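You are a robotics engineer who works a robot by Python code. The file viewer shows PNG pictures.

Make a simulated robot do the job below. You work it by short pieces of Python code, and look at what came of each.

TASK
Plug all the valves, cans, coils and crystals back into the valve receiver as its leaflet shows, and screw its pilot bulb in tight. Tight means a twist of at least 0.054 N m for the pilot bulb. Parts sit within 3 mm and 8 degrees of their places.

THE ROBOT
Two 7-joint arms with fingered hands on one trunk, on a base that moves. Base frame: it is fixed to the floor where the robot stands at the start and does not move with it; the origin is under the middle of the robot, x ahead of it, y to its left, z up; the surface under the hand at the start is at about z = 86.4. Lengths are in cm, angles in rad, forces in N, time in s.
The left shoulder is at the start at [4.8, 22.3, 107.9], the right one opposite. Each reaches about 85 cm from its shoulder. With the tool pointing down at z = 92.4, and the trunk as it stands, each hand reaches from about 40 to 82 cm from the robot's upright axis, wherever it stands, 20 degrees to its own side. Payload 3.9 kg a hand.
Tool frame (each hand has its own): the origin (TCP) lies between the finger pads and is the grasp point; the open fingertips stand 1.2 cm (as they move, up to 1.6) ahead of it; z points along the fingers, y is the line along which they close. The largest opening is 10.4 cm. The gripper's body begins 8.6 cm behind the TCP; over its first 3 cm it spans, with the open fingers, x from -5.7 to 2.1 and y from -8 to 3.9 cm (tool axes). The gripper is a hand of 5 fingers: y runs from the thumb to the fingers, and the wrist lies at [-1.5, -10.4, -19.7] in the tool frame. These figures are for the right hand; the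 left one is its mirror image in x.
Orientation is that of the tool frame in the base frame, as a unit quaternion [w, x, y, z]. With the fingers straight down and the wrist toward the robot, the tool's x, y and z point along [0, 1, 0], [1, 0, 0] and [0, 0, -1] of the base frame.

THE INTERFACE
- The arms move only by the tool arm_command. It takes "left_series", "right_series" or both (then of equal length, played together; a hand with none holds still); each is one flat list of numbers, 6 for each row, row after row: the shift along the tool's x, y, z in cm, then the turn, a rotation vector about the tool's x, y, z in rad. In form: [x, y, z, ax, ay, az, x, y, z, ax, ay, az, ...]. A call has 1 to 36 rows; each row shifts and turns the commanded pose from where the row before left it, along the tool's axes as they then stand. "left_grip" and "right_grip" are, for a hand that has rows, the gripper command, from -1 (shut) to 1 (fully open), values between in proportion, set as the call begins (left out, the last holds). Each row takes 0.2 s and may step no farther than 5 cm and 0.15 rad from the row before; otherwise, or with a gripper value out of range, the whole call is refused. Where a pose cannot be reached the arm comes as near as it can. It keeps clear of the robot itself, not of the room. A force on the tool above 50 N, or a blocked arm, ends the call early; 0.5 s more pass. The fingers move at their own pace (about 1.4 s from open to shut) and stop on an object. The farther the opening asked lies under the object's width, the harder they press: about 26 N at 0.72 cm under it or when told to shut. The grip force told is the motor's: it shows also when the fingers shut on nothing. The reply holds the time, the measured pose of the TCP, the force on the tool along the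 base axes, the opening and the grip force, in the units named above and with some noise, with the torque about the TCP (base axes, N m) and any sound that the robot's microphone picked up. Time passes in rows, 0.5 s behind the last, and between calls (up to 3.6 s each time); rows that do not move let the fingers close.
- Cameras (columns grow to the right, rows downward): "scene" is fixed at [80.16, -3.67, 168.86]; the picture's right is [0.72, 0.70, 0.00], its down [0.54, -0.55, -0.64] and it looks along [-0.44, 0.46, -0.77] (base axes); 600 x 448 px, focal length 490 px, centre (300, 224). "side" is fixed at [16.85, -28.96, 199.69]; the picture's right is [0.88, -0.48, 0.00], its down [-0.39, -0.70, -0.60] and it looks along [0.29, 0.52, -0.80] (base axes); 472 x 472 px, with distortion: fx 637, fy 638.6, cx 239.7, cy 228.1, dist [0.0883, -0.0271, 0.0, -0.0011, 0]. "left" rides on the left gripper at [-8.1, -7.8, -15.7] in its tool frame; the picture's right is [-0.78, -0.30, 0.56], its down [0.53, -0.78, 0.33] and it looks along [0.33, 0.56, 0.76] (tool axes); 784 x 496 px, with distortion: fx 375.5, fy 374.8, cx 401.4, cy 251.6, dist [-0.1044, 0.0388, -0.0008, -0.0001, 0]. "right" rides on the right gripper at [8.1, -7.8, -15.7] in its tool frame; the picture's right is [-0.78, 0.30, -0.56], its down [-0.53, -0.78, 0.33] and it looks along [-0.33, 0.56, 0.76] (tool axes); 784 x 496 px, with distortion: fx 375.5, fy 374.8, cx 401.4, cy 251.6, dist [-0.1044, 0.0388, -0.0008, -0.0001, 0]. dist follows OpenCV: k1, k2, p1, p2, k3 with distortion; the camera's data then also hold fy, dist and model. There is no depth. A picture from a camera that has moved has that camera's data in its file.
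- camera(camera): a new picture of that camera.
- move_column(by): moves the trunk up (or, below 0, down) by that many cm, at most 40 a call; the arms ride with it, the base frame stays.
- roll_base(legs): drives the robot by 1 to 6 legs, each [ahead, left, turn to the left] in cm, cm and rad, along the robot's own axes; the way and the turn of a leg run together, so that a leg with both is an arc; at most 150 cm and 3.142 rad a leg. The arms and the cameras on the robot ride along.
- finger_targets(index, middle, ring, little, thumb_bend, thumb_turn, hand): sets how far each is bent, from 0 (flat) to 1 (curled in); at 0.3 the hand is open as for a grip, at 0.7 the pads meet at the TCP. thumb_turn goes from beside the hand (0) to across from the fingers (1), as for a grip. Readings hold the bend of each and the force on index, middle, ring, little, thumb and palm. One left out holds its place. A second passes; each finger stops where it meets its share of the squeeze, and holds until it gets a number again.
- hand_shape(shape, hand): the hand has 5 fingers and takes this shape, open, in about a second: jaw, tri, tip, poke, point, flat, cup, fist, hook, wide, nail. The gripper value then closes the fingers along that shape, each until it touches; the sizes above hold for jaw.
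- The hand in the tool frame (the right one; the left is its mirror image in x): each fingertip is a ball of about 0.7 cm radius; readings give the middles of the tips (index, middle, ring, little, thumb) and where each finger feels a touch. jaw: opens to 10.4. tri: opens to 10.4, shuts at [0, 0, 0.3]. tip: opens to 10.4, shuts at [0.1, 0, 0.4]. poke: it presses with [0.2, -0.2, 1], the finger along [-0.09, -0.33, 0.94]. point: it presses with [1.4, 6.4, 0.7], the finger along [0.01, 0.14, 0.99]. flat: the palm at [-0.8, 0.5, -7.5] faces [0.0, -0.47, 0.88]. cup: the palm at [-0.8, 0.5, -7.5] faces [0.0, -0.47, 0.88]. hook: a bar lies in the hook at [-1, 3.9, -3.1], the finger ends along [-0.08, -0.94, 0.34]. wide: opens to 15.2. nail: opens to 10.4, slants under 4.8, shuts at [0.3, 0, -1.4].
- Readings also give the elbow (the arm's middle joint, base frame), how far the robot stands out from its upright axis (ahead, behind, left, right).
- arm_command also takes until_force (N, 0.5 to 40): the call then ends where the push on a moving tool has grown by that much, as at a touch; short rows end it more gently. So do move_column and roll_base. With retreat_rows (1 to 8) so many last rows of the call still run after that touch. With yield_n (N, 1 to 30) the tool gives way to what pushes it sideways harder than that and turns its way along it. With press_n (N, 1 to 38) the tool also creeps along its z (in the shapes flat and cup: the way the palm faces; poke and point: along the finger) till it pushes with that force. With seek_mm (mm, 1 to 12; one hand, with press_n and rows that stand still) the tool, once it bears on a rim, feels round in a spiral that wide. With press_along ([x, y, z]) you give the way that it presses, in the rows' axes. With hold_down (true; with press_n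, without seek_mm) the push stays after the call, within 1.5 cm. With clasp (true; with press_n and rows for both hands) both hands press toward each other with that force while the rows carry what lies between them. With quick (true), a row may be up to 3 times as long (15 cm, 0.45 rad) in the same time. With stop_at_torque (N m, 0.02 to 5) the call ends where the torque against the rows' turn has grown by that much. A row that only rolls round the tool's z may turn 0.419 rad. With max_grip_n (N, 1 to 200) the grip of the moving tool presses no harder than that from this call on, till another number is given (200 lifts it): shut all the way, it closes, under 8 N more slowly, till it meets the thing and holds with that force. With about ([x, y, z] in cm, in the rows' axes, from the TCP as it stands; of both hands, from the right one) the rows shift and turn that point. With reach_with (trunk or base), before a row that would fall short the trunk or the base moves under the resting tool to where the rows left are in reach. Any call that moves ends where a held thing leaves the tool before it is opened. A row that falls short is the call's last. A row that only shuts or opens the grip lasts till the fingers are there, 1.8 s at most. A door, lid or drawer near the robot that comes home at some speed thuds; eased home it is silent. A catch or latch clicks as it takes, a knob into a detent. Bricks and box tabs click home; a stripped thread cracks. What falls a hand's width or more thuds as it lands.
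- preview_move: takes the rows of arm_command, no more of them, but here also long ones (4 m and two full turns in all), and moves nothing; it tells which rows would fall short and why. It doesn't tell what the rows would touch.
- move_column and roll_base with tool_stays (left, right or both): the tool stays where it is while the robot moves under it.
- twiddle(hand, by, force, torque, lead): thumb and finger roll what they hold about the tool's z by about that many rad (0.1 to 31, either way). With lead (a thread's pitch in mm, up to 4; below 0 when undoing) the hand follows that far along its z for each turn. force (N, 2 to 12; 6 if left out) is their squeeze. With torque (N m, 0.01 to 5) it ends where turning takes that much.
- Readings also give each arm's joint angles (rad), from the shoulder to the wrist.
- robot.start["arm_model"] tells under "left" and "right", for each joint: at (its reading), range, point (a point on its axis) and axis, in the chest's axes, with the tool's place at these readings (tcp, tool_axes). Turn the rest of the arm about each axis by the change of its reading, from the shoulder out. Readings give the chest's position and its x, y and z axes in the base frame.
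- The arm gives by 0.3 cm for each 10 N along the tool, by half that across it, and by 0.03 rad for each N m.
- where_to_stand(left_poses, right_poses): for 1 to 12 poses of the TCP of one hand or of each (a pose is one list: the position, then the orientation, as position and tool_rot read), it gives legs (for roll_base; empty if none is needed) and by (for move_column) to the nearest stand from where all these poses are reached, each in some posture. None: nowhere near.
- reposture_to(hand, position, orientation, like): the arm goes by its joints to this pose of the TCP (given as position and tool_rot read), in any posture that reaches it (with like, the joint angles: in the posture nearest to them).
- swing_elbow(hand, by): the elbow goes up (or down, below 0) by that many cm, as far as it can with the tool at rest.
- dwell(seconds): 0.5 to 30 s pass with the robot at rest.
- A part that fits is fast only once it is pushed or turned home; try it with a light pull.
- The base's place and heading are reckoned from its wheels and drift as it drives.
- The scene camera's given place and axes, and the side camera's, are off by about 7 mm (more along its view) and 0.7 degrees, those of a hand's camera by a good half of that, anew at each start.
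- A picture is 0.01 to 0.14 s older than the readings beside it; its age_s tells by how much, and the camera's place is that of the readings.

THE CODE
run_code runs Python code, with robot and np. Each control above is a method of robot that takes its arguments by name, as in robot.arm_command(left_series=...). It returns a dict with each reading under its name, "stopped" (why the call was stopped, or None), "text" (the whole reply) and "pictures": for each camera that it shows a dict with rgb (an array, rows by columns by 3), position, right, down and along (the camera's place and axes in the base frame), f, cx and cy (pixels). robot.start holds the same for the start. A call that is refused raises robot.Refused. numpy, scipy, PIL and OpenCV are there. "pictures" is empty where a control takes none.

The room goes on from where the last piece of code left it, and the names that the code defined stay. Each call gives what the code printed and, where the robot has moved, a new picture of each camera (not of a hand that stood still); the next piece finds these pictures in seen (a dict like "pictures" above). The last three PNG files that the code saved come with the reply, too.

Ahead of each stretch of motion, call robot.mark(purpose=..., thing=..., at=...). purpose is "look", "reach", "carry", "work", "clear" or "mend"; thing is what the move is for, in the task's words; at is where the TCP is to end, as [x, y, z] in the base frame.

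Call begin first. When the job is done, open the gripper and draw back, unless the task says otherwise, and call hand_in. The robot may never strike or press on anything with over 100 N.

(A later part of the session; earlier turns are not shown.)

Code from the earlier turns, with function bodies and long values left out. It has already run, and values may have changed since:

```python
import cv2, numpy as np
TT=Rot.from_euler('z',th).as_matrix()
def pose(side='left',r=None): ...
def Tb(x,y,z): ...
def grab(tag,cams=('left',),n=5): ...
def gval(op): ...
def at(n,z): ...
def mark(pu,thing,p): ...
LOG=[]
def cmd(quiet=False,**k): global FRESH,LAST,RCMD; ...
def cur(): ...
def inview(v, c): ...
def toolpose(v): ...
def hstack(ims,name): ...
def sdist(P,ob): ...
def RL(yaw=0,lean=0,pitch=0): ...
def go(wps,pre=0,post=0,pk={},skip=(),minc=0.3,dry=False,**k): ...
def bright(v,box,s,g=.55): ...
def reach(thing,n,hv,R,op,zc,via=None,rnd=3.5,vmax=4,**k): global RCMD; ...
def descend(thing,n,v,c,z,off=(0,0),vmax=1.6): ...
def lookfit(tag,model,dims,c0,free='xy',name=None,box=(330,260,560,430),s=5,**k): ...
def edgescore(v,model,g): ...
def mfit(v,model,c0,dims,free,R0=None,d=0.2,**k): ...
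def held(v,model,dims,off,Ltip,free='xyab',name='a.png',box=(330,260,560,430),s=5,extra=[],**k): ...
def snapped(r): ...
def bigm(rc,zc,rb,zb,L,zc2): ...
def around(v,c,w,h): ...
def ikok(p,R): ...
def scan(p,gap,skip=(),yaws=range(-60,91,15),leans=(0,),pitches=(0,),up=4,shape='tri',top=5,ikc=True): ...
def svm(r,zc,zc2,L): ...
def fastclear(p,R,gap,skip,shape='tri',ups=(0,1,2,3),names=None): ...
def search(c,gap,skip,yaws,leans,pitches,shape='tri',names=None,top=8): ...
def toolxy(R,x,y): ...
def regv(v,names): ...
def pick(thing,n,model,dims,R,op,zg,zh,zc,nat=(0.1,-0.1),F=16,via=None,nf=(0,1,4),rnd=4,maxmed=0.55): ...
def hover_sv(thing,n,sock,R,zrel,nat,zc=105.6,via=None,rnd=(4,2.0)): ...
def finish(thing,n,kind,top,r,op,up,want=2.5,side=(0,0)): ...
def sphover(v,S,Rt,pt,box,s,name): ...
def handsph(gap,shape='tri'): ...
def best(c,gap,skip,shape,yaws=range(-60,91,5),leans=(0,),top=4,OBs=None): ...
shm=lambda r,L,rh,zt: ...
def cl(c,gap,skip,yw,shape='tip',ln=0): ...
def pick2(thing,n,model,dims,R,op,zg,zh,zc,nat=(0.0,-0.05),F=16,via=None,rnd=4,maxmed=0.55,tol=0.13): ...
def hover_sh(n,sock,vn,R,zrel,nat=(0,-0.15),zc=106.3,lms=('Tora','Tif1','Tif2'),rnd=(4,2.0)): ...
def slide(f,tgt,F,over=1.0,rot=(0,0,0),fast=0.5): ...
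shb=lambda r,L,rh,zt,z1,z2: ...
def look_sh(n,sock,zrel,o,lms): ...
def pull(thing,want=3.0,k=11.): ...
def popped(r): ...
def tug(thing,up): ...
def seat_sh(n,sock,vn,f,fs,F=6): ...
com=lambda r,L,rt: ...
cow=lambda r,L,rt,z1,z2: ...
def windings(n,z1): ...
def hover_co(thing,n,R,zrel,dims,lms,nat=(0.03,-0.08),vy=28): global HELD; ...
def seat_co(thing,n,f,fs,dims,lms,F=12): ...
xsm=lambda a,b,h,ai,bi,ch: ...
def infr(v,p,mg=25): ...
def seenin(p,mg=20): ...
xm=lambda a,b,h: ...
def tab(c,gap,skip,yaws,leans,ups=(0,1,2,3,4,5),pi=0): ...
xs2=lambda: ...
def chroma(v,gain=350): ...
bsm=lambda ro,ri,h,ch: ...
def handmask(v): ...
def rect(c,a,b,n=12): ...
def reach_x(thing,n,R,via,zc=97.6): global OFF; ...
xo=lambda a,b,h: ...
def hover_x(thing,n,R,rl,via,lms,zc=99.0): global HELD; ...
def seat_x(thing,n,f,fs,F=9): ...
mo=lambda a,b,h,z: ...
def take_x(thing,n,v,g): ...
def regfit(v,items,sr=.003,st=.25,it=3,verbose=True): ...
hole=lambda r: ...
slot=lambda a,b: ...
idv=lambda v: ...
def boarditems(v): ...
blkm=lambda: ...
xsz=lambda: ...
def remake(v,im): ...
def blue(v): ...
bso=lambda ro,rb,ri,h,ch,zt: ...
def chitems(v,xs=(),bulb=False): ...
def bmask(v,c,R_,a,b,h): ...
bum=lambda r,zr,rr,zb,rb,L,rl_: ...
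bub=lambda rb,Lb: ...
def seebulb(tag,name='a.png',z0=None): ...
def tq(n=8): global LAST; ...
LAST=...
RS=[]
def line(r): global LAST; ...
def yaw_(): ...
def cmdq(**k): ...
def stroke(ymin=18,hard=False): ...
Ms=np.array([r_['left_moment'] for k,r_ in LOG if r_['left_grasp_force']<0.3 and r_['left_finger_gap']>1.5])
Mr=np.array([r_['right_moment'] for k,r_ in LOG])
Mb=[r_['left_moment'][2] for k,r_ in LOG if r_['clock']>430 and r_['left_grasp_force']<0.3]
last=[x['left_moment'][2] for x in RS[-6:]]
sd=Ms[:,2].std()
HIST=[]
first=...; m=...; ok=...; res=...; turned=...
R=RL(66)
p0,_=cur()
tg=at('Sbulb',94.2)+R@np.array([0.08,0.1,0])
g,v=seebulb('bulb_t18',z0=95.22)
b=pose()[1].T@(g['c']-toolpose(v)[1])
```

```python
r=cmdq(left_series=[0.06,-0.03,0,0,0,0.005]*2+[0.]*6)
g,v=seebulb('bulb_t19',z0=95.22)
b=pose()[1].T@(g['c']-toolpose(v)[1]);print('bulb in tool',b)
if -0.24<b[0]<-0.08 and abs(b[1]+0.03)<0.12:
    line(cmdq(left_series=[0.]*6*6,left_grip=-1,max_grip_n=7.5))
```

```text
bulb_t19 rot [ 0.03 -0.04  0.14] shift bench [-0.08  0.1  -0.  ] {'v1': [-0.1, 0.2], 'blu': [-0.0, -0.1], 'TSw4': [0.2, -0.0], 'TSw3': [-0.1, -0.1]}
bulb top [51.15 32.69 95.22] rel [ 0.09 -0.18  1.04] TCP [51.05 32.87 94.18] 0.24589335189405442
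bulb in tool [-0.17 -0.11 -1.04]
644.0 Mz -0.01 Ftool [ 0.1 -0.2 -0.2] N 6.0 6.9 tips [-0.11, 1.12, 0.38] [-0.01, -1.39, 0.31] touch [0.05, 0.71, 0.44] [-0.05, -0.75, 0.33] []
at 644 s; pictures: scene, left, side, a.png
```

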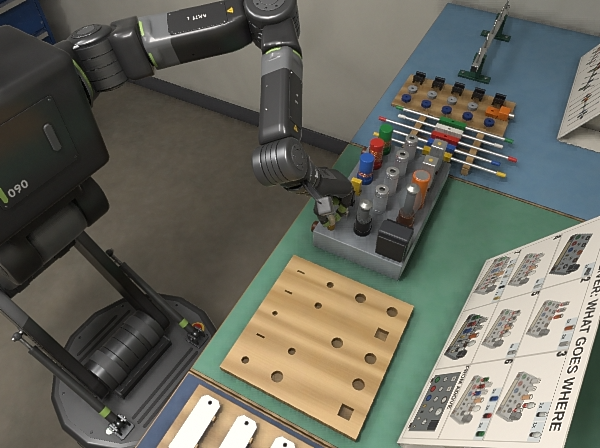

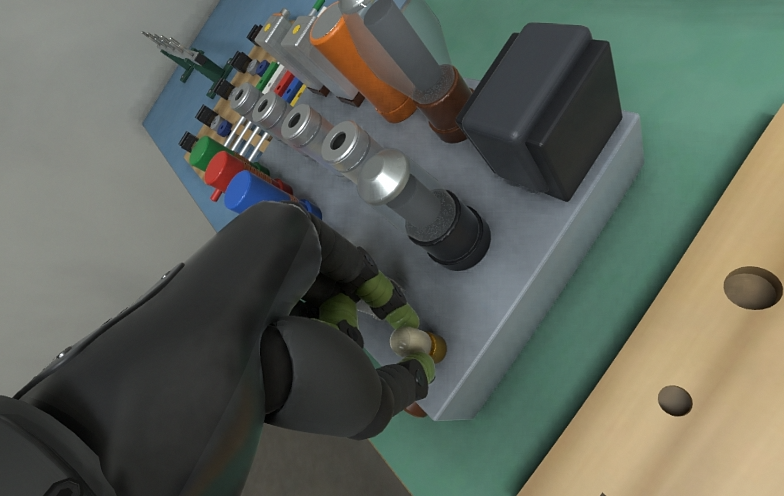

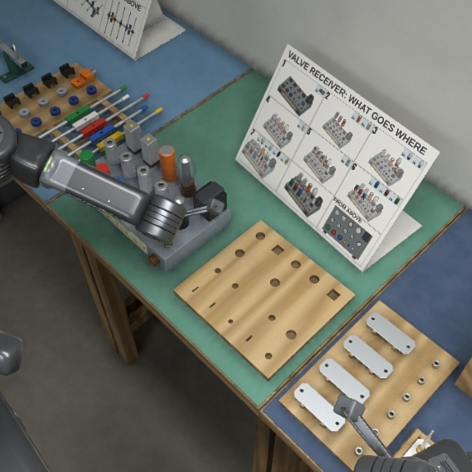

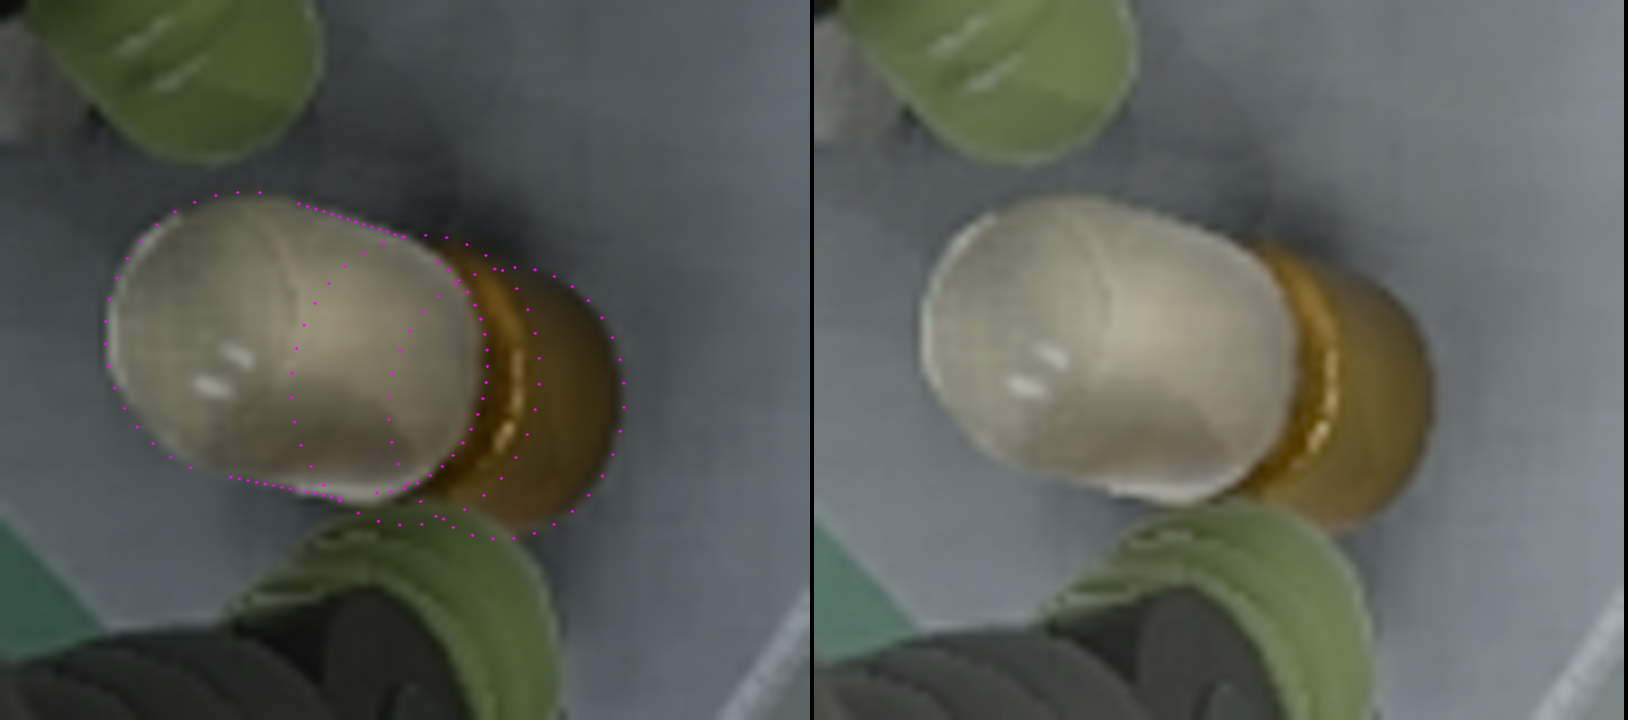

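```python
mark('work','pilot bulb',at('Sbulb',94.2))
def N_(): f=LAST['left_finger forces'];return min(f[0],f[4])
def steady(need,mx=18):
    c=0
    for i in range(mx):
        if not line(robot.dwell(seconds=0.5)): return False
        c=c+1 if N_()>=10 else 0
        if c>=need: return True
    return False
ok=line(cmdq(left_series=[0.]*6*3,left_grip=-1,max_grip_n=14)) and steady(3)
m=0.;pool=[];HIST=[];res=None;turned=0
while ok and yaw_()>21:
    a=0.09 if m<0.03 else 0.05 if m<0.055 else 0.03
    ok=line(cmdq(left_series=[0,0,0,0,0,a/2]*2));turned+=a;ms=[LAST['left_moment'][2]];sag=N_()<9
    for need,cnt in ((None,2),(0.05,3),(0.064,4)):
        if not ok or sag or (need and np.mean(ms)<need): break
        for i in range(cnt):
            ok=line(robot.dwell(seconds=0.5));ms.append(LAST['left_moment'][2]);sag=N_()<9
            if not ok or sag: break
    if sag and ok:
        print('    squeeze sagged');pool=[];m=0.03;ok=steady(3);continue
    m=float(np.mean(ms));pool+=ms;HIST.append((round(turned,3),round(m,3),len(ms)));print('   ',HIST[-1],'last ten %.3f'%np.mean(pool[-10:]))
    if len(pool)>=10 and len(ms)>=6 and np.mean(pool[-10:])>=0.0695: res=np.mean(pool[-10:]);break
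mark('clear','pilot bulb',at('Sbulb',94.2))
cmd(left_series=[0.]*6,left_grip=gval(2.2));print(res,ok,HIST)
g,v=seebulb('bulb_t20',z0=95.22)
```

```text
644.7 Mz -0.04 Ftool [ 0.8 -0.9  0.1] N 12.6 13.7 tips [-0.11, 1.12, 0.38] [-0.01, -1.32, 0.32] touch [0.03, 0.8, 0.45] [-0.01, -0.79, 0.23] []
645.2 Mz -0.02 Ftool [-0.1 -0.9 -0.5] N 12.9 13.8 tips [-0.11, 1.12, 0.38] [-0.01, -1.32, 0.32] touch [0.06, 0.74, 0.38] [0.01, -0.85, 0.32] []
645.7 Mz -0.07 Ftool [-0.1 -1.  -0.1] N 12.9 13.7 tips [-0.11, 1.12, 0.38] [-0.01, -1.32, 0.32] touch [-0.04, 0.7, 0.47] [0.03, -0.76, 0.28] []
646.2 Mz -0.03 Ftool [-0.  -0.7  0.1] N 12.9 13.9 tips [-0.11, 1.12, 0.38] [-0.01, -1.32, 0.32] touch [-0.02, 0.77, 0.41] [-0.04, -0.74, 0.31] []
647.0 Mz -0.02 Ftool [-0.6 -0.7 -0.2] N 12.9 13.5 tips [-0.11, 1.12, 0.38] [-0.13, -1.29, 0.3] touch [-0.04, 0.68, 0.45] [-0.1, -0.87, 0.32] []
647.5 Mz -0.02 Ftool [ 0.6 -0.5  0. ] N 12.8 13.6 tips [-0.11, 1.12, 0.38] [-0.13, -1.29, 0.3] touch [0.0, 0.65, 0.41] [-0.05, -0.77, 0.23] []
648.0 Mz -0.02 Ftool [ 0.7 -1.3  0.4] N 12.7 13.6 tips [-0.11, 1.12, 0.38] [-0.13, -1.29, 0.3] touch [0.11, 0.72, 0.48] [-0.12, -0.81, 0.3] []
    (0.09, -0.02, 3) last ten -0.020
648.7 Mz 0.02 Ftool [ 1.6 -0.8  1.1] N 12.6 13.2 tips [-0.11, 1.12, 0.38] [-0.23, -1.3, 0.3] touch [-0.1, 0.68, 0.36] [-0.15, -0.76, 0.29] []
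649.2 Mz 0.06 Ftool [ 1.6 -1.3 -0.1] N 12.0 13.4 tips [-0.11, 1.12, 0.38] [-0.11, -1.35, 0.35] touch [0.03, 0.72, 0.4] [-0.21, -0.76, 0.33] []
649.7 Mz 0.01 Ftool [ 1.6 -1.3 -0.2] N 11.9 13.3 tips [-0.11, 1.12, 0.38] [-0.11, -1.35, 0.35] touch [0.05, 0.79, 0.42] [-0.18, -0.81, 0.31] []
    (0.18, 0.03, 3) last ten 0.005
650.5 Mz 0.08 Ftool [ 2.3 -0.6 -0.2] N 12.6 13.5 tips [-0.39, 1.13, 0.43] [-0.11, -1.35, 0.35] touch [-0.4, 0.72, 0.42] [-0.19, -0.76, 0.32] []
651.0 Mz 0.1 Ftool [ 2.6 -1.  -0.2] N 12.5 13.7 tips [-0.39, 1.13, 0.43] [-0.11, -1.35, 0.35] touch [-0.35, 0.73, 0.43] [-0.11, -0.83, 0.31] []
651.5 Mz 0.07 Ftool [ 2.8 -0.9  0.1] N 12.8 13.7 tips [-0.39, 1.13, 0.43] [-0.21, -1.22, 0.22] touch [-0.44, 0.79, 0.42] [-0.18, -0.81, 0.31] []
652.0 Mz 0.07 Ftool [ 2.5 -1.   0.2] N 12.8 13.8 tips [-0.39, 1.13, 0.43] [-0.21, -1.22, 0.22] touch [-0.35, 0.71, 0.4] [-0.17, -0.78, 0.29] []
652.5 Mz 0.09 Ftool [ 2.6 -0.9  0.2] N 12.9 13.6 tips [-0.39, 1.13, 0.43] [-0.21, -1.22, 0.22] touch [-0.43, 0.68, 0.39] [-0.25, -0.82, 0.26] []
653.1 Mz 0.07 Ftool [ 3.3 -0.7  0.1] N 12.8 13.7 tips [-0.39, 1.13, 0.43] [-0.21, -1.22, 0.22] touch [-0.37, 0.65, 0.42] [-0.28, -0.81, 0.34] []
653.6 Mz 0.05 Ftool [ 3.5 -0.1  0.2] N 12.5 13.1 tips [-0.39, 1.13, 0.43] [-0.27, -1.36, 0.25] touch [-0.43, 0.7, 0.44] [-0.29, -0.78, 0.29] []
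654.1 Mz 0.07 Ftool [ 3.6 -0.3 -0. ] N 12.2 13.1 tips [-0.39, 1.13, 0.43] [-0.27, -1.36, 0.25] touch [-0.39, 0.68, 0.45] [-0.31, -0.85, 0.32] []
654.6 Mz 0.08 Ftool [ 3.6 -0.4  0. ] N 12.3 13.0 tips [-0.39, 1.13, 0.43] [-0.27, -1.36, 0.25] touch [-0.39, 0.64, 0.42] [-0.27, -0.8, 0.31] []
655.1 Mz 0.0 Ftool [ 3.3 -0.5  0.2] N 12.5 13.6 tips [-0.28, 1.15, 0.35] [-0.27, -1.36, 0.25] touch [-0.21, 0.69, 0.44] [-0.22, -0.83, 0.31] []
    (0.23, 0.068, 10) last ten 0.068
655.8 Mz -0.04 Ftool [ 2.2 -1.   0.2] N 12.5 13.3 tips [-0.28, 1.15, 0.35] [-0.27, -1.36, 0.25] touch [-0.24, 0.72, 0.44] [-0.38, -0.77, 0.27] []
656.3 Mz 0.02 Ftool [ 3.1 -0.1 -0.2] N 12.6 13.2 tips [-0.28, 1.15, 0.35] [-0.27, -1.36, 0.25] touch [-0.31, 0.72, 0.42] [-0.26, -0.83, 0.3] []
656.8 Mz -0.02 Ftool [ 2.9 -0.5  0.1] N 12.5 13.2 tips [-0.28, 1.15, 0.35] [-0.27, -1.36, 0.25] touch [-0.29, 0.71, 0.37] [-0.33, -0.82, 0.26] []
    (0.26, -0.013, 3) last ten 0.039
657.6 Mz 0.04 Ftool [ 2.6 -0.4 -0.3] N 12.6 13.1 tips [-0.21, 1.12, 0.4] [-0.27, -1.36, 0.25] touch [-0.2, 0.64, 0.38] [-0.32, -0.73, 0.33] []
658.1 Mz -0.03 Ftool [ 1.8 -1.   0.2] N 12.0 12.7 tips [-0.14, 1.12, 0.38] [-0.22, -1.24, 0.4] touch [-0.11, 0.66, 0.36] [-0.19, -0.66, 0.35] []
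658.6 Mz -0.02 Ftool [ 1.9 -0.6  0.4] N 12.0 12.8 tips [-0.14, 1.12, 0.38] [-0.22, -1.24, 0.4] touch [-0.09, 0.72, 0.35] [-0.2, -0.75, 0.31] []
    (0.35, -0.003, 3) last ten 0.015
659.4 Mz 0.07 Ftool [ 1.9 -1.4 -0.5] N 12.6 13.7 tips [-0.13, 1.28, 0.45] [-0.3, -1.19, 0.32] touch [-0.07, 0.87, 0.42] [-0.19, -0.67, 0.32] []
659.9 Mz 0.06 Ftool [ 1.4 -1.   0.2] N 12.7 13.6 tips [-0.12, 1.07, 0.41] [-0.3, -1.19, 0.32] touch [-0.14, 0.68, 0.37] [-0.16, -0.66, 0.36] []
660.4 Mz 0.0 Ftool [ 1.4 -1.4 -0.2] N 12.9 13.5 tips [-0.12, 1.07, 0.41] [-0.28, -1.2, 0.28] touch [-0.08, 0.72, 0.38] [-0.16, -0.69, 0.3] []
    (0.44, 0.043, 3) last ten 0.008
661.3 Mz 0.07 Ftool [-3.3 -0.   0.3] N 10.8 13.7 tips [-0.47, 1.1, 0.38] [-0.22, -1.31, 0.23] touch [-0.24, 0.71, 0.41] [-0.04, -0.84, 0.22] []
    (0.49, 0.07, 1) last ten 0.015
t 662.9 stopped None T [51.19 33.   94.16] tilt [ 0.07 -0.09 34.02] F [0.81 0.29 0.5 ] M [ 0.03 -0.02 -0.04] gap 2.19 grip 0.0 [0.0, 0.0, 0.0, 0.0, 0.0, 0.0]
   tips [-0.12, 1.75, 0.34] [0.76, -0.4, -4.93] [-0.12, -1.97, 0.33] q [1.89, 0.951, -2.087, 2.004, 0.949, -1.382, 1.855]
    {'left_mean force': [0.38, -0.9, -0.3]}
None False [(0.09, -0.02, 3), (0.18, 0.03, 3), (0.23, 0.068, 10), (0.26, -0.013, 3), (0.35, -0.003, 3), (0.44, 0.043, 3), (0.49, 0.07, 1)]
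bulb_t20 rot [-0.01 -0.01  0.04] shift bench [-0.04  0.06 -0.01] {'v1': [0.1, 0.2], 'blu': [-0.0, 0.0], 'big': [-0.2, -0.1], 'TSw3': [0.1, -0.1]}
bulb top [51.13 32.69 95.19] rel [ 0.08 -0.25  1.02] TCP [51.04 32.94 94.17] 0.1312508968869801
at 663 s; pictures: scene, left, side, a.png
```

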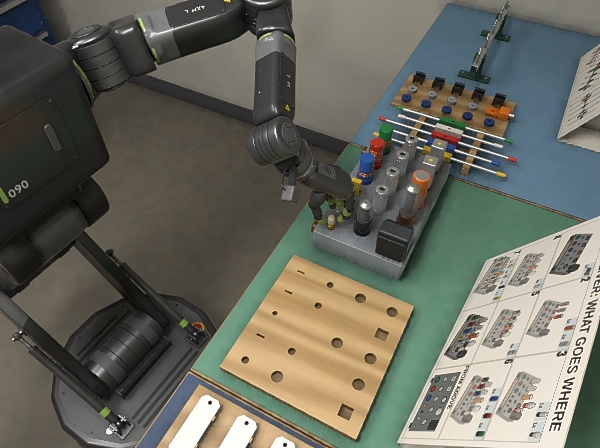

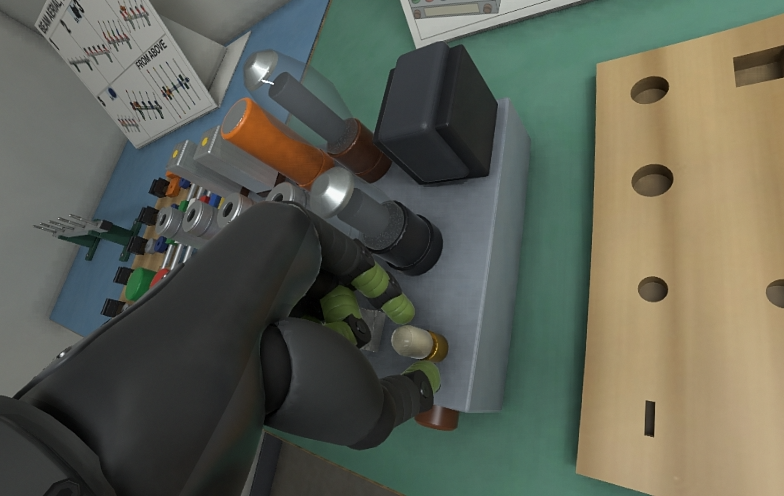

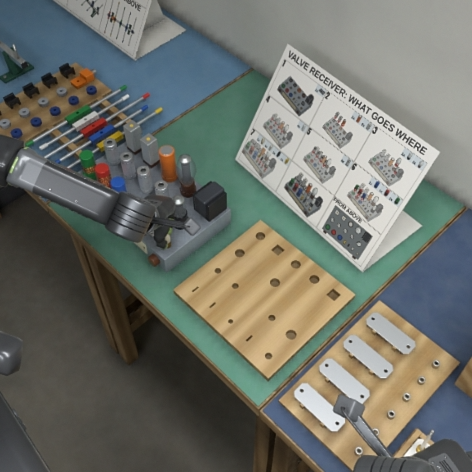

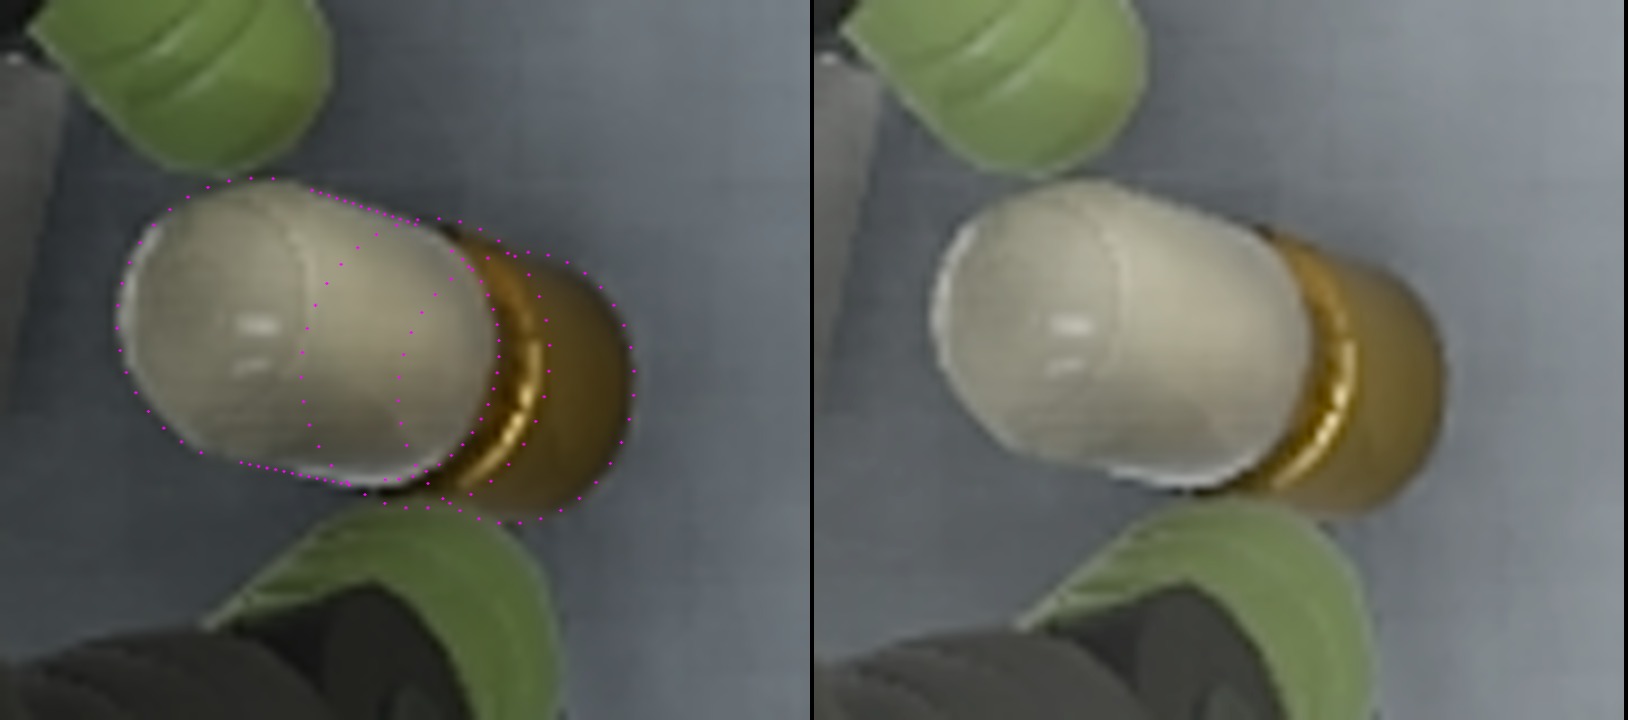

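```python
RCMD=pose()[1];p0,_=cur();R=RL(34)
end=Tb(42,32,111);mark('clear','pilot bulb',end)
go([(p0+Tb(0,-0.1,3.3),R),(p0+Tb(-1.5,-0.5,7),R),(p0+Tb(-3.5,-0.7,10.5),R)],pk=dict(vmax=2.2),skip=('Sbulb',),minc=0.2)
go([(end,RL(25))],pk=dict(vmax=2.5),minc=1.0,left_grip=1,post=2)
F=grab('final',cams=('left','scene','side'),n=12)
print(LAST['left_finger_gap'],LAST['right_finger_gap'])
```

```text
clearance [(0.53, 'blk', 'index', 0), (1.62, 'xw', 'ring', 0), (1.87, 'chassis', 'thumb', 0), (2.93, 'xb', 'little', 0)]
t 664.7 stopped None T [ 47.54  32.28 104.72] tilt [ 0.05 -0.26 34.02] F [-0.39 -1.35  0.  ] M [-0.03  0.01  0.01] gap 2.2 grip 0.0 [0.0, 0.0, 0.0, 0.0, 0.0, 0.0]
   tips [-0.12, 1.75, 0.34] [0.83, -0.41, -4.81] [-0.12, -1.97, 0.33] q [2.1, 1.011, -1.96, 2.131, 1.171, -1.59, 1.763]
   rows 7 err [-0.1   0.06  0.02]
clearance [(5.44, 'blk', 'index', 0), (8.77, 'xw', 'index', 0), (8.97, 'shD', 'index', 0)]
t 666.6 stopped None T [ 42.24  31.79 111.06] tilt [ 0.07 -0.09 25.23] F [0.74 0.41 0.4 ] M [-0.01 -0.04  0.01] gap 10.39 grip 0.1 [0.1, 0.0, 0.1, 0.0, 0.1, 0.1]
   tips [-0.02, 5.76, 0.15] [0.72, -0.35, -4.75] [0.02, -5.86, 0.24] q [2.297, 1.115, -1.878, 2.276, 1.353, -1.665, 1.602]
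    {'left_mean force': [-0.05, 0.16, -0.02]}
   rows 8 err [ 0.18 -0.17 -0.  ]
10.39 10.34
at 667 s; pictures: scene, left, side
```

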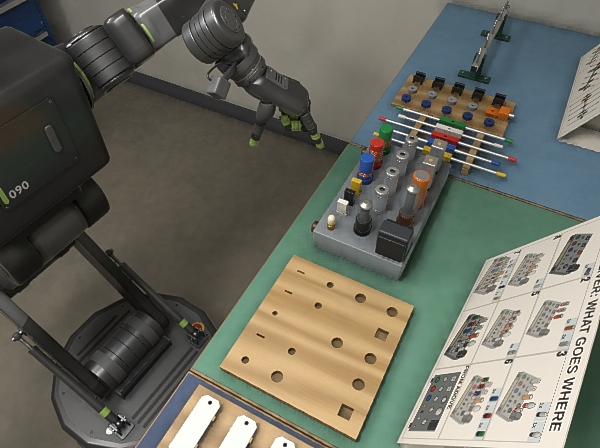

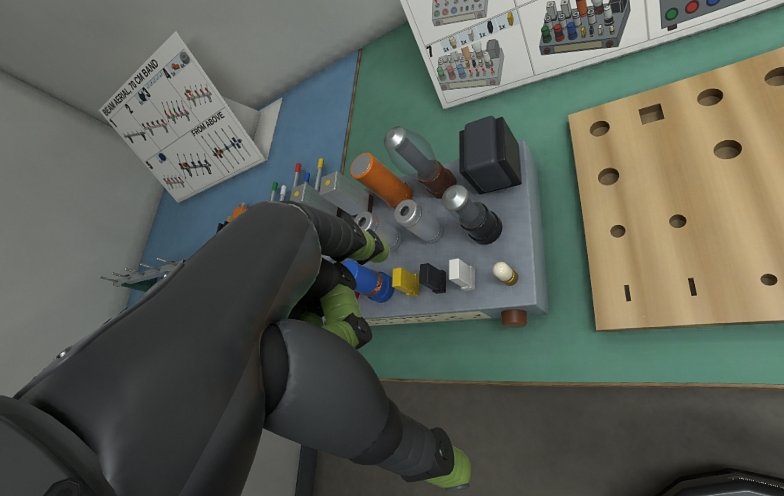

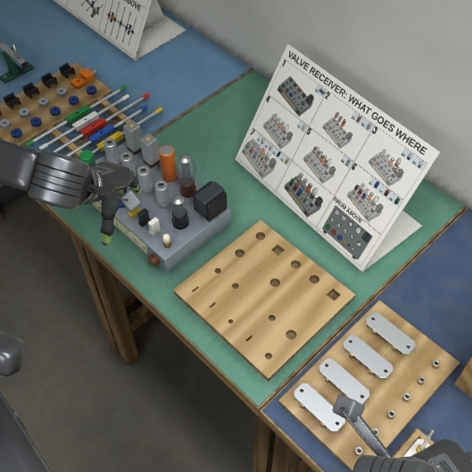

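```python
hstack([bright(F['scene'],(300,110,460,290),5,.8),bright(F['left'],(300,105,560,335),4,.8)],'a.png')
s0=dict(robot.start['pictures']['scene']);hstack([bright(s0,(130,0,600,448),2,.9),bright(F['scene'],(130,0,600,448),2,.9)],'b.png')
hstack([bright(F['scene'],(400,330,540,448),6,.9),bright(F['side'],(275,160,395,270),6,.9)],'c.png')
# sounds over the whole run since the last part went in
print([(r_['clock'],l) for k,r_ in LOG if r_['clock']>396 for l in r_['text'].split('\n') if any(w in l.lower() for w in ('sound','crack','pop','thud','heard'))])
```

```text
[]
at 667 s; pictures: a.png, b.png, c.png
```

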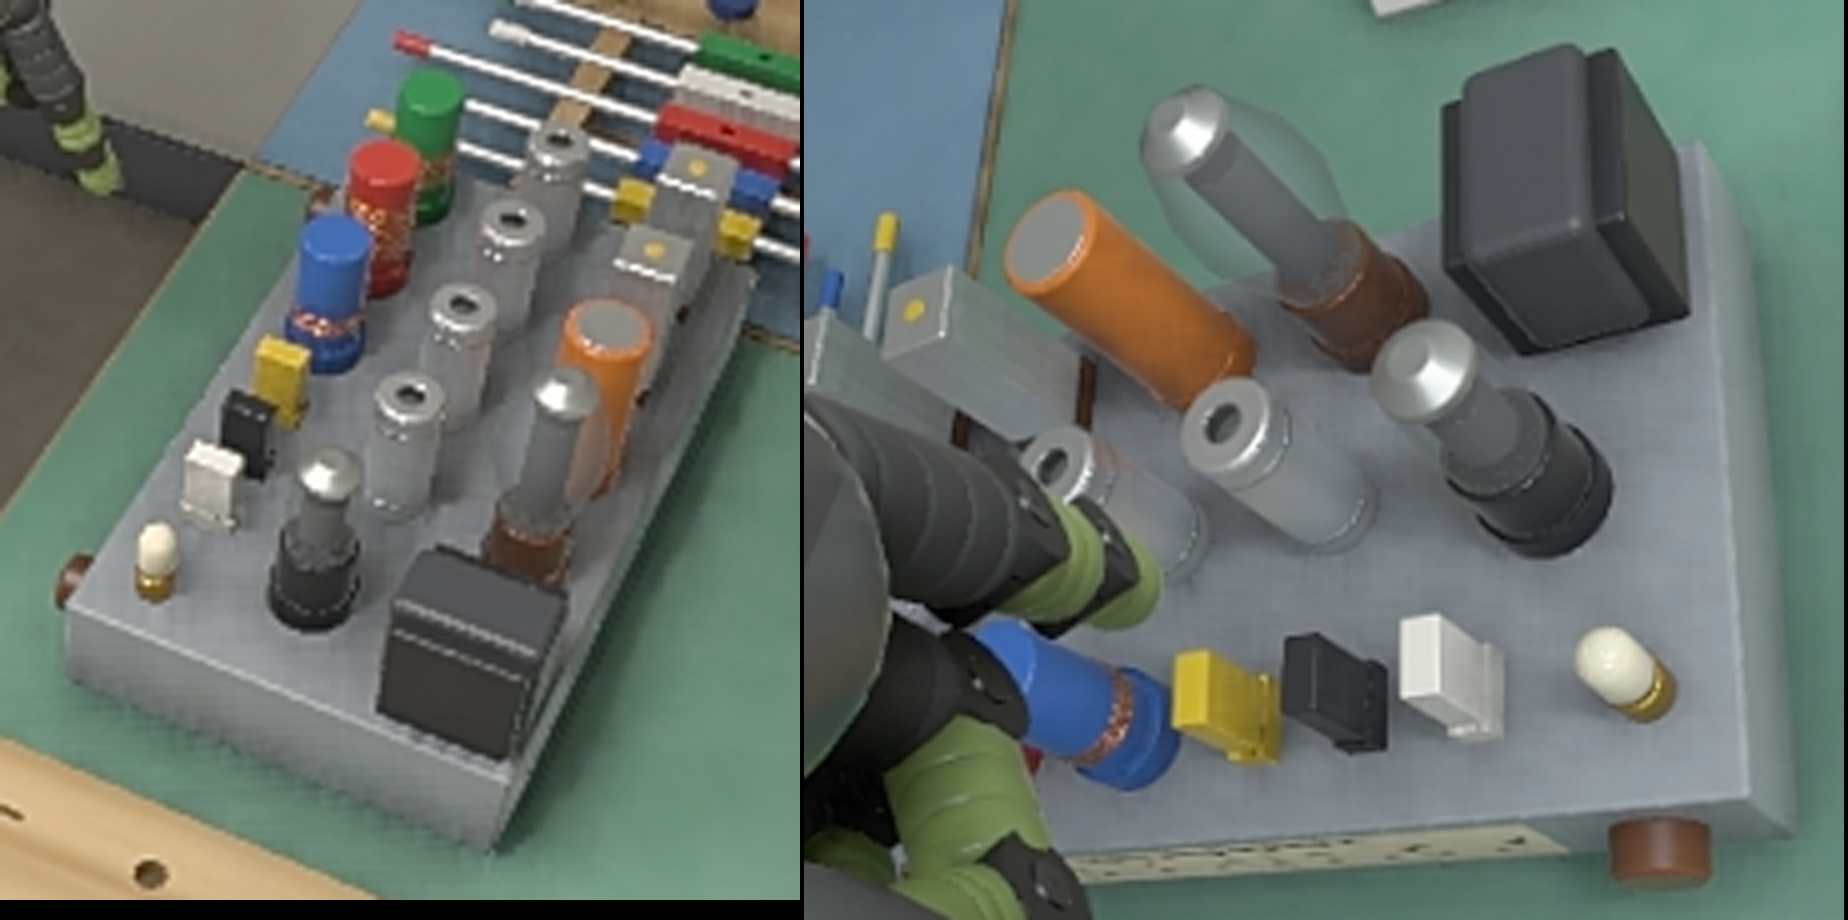

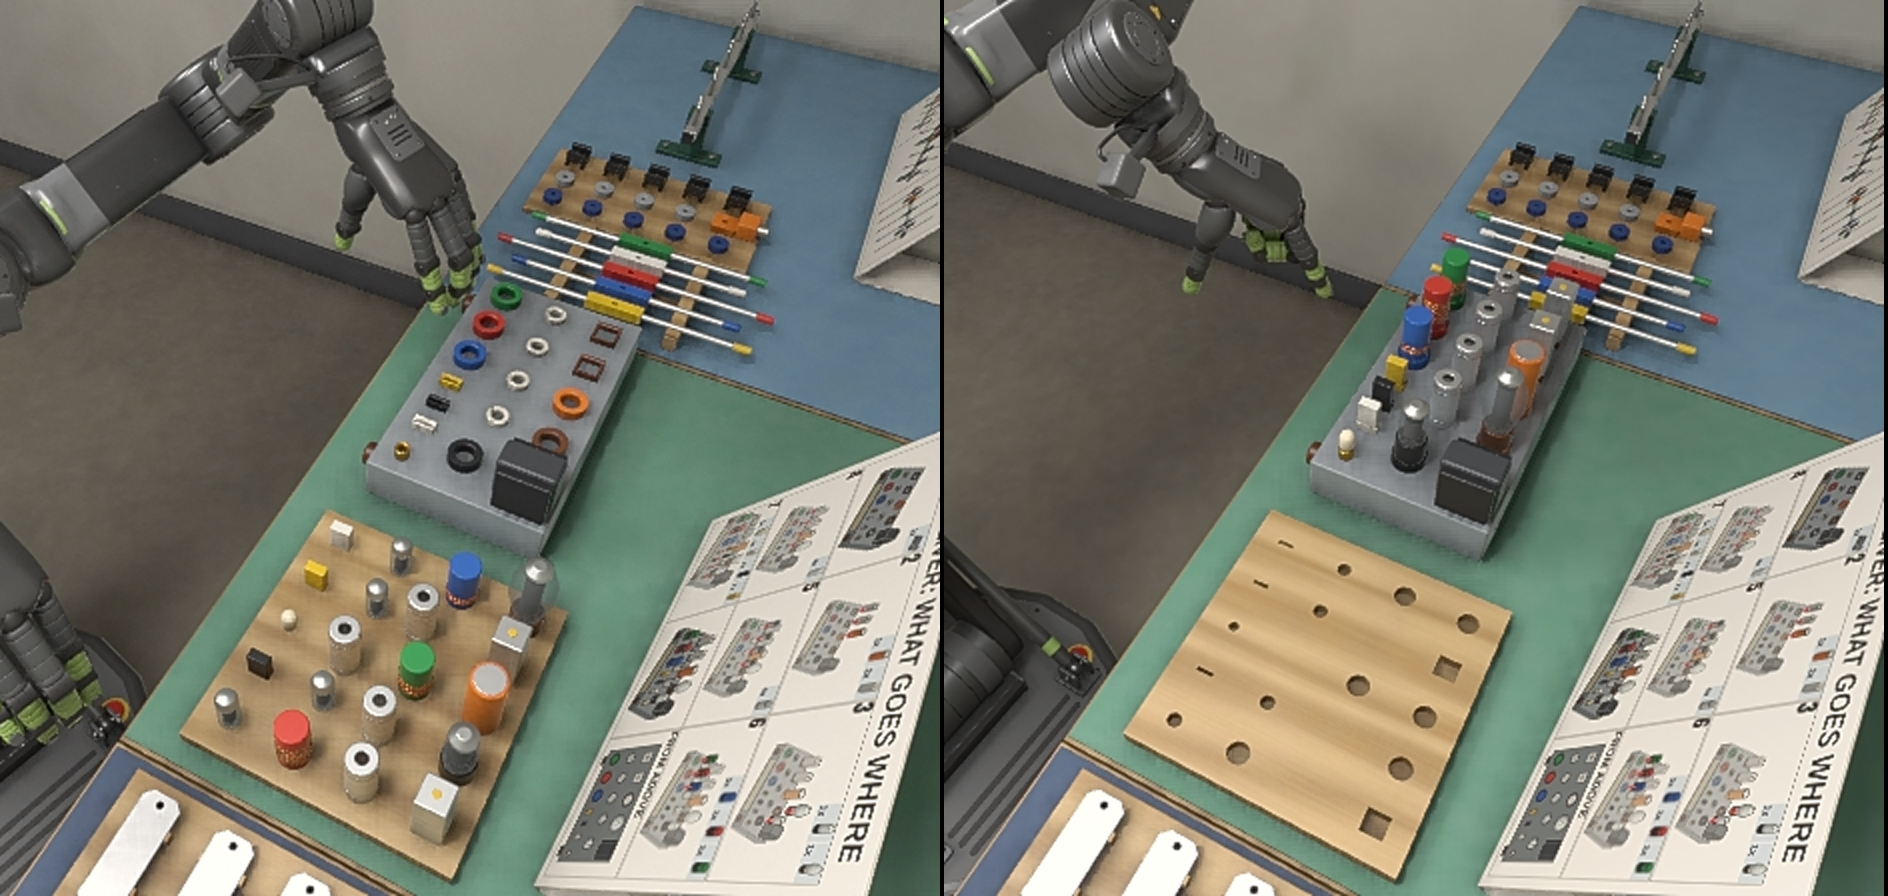

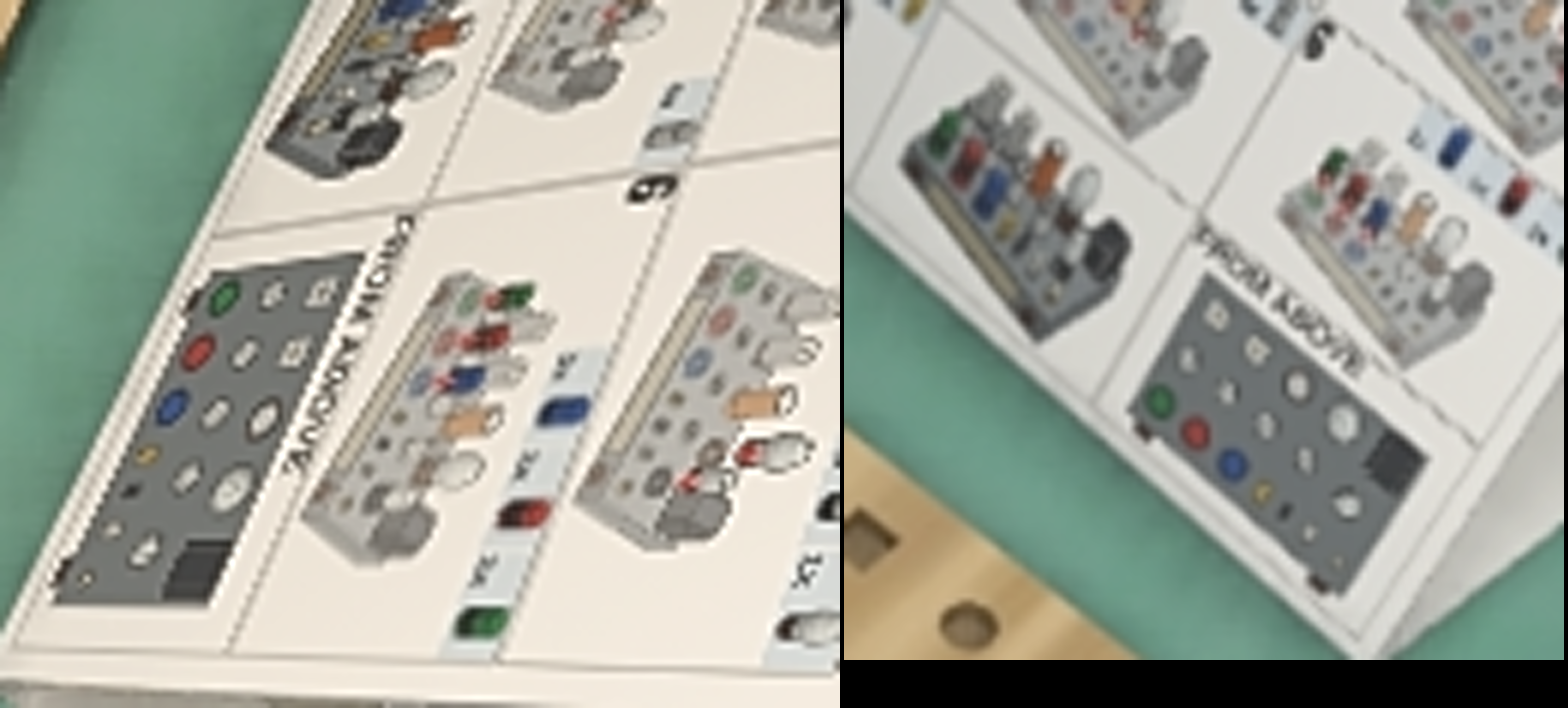

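Request:
hand_in()

```text
Handed in.
```

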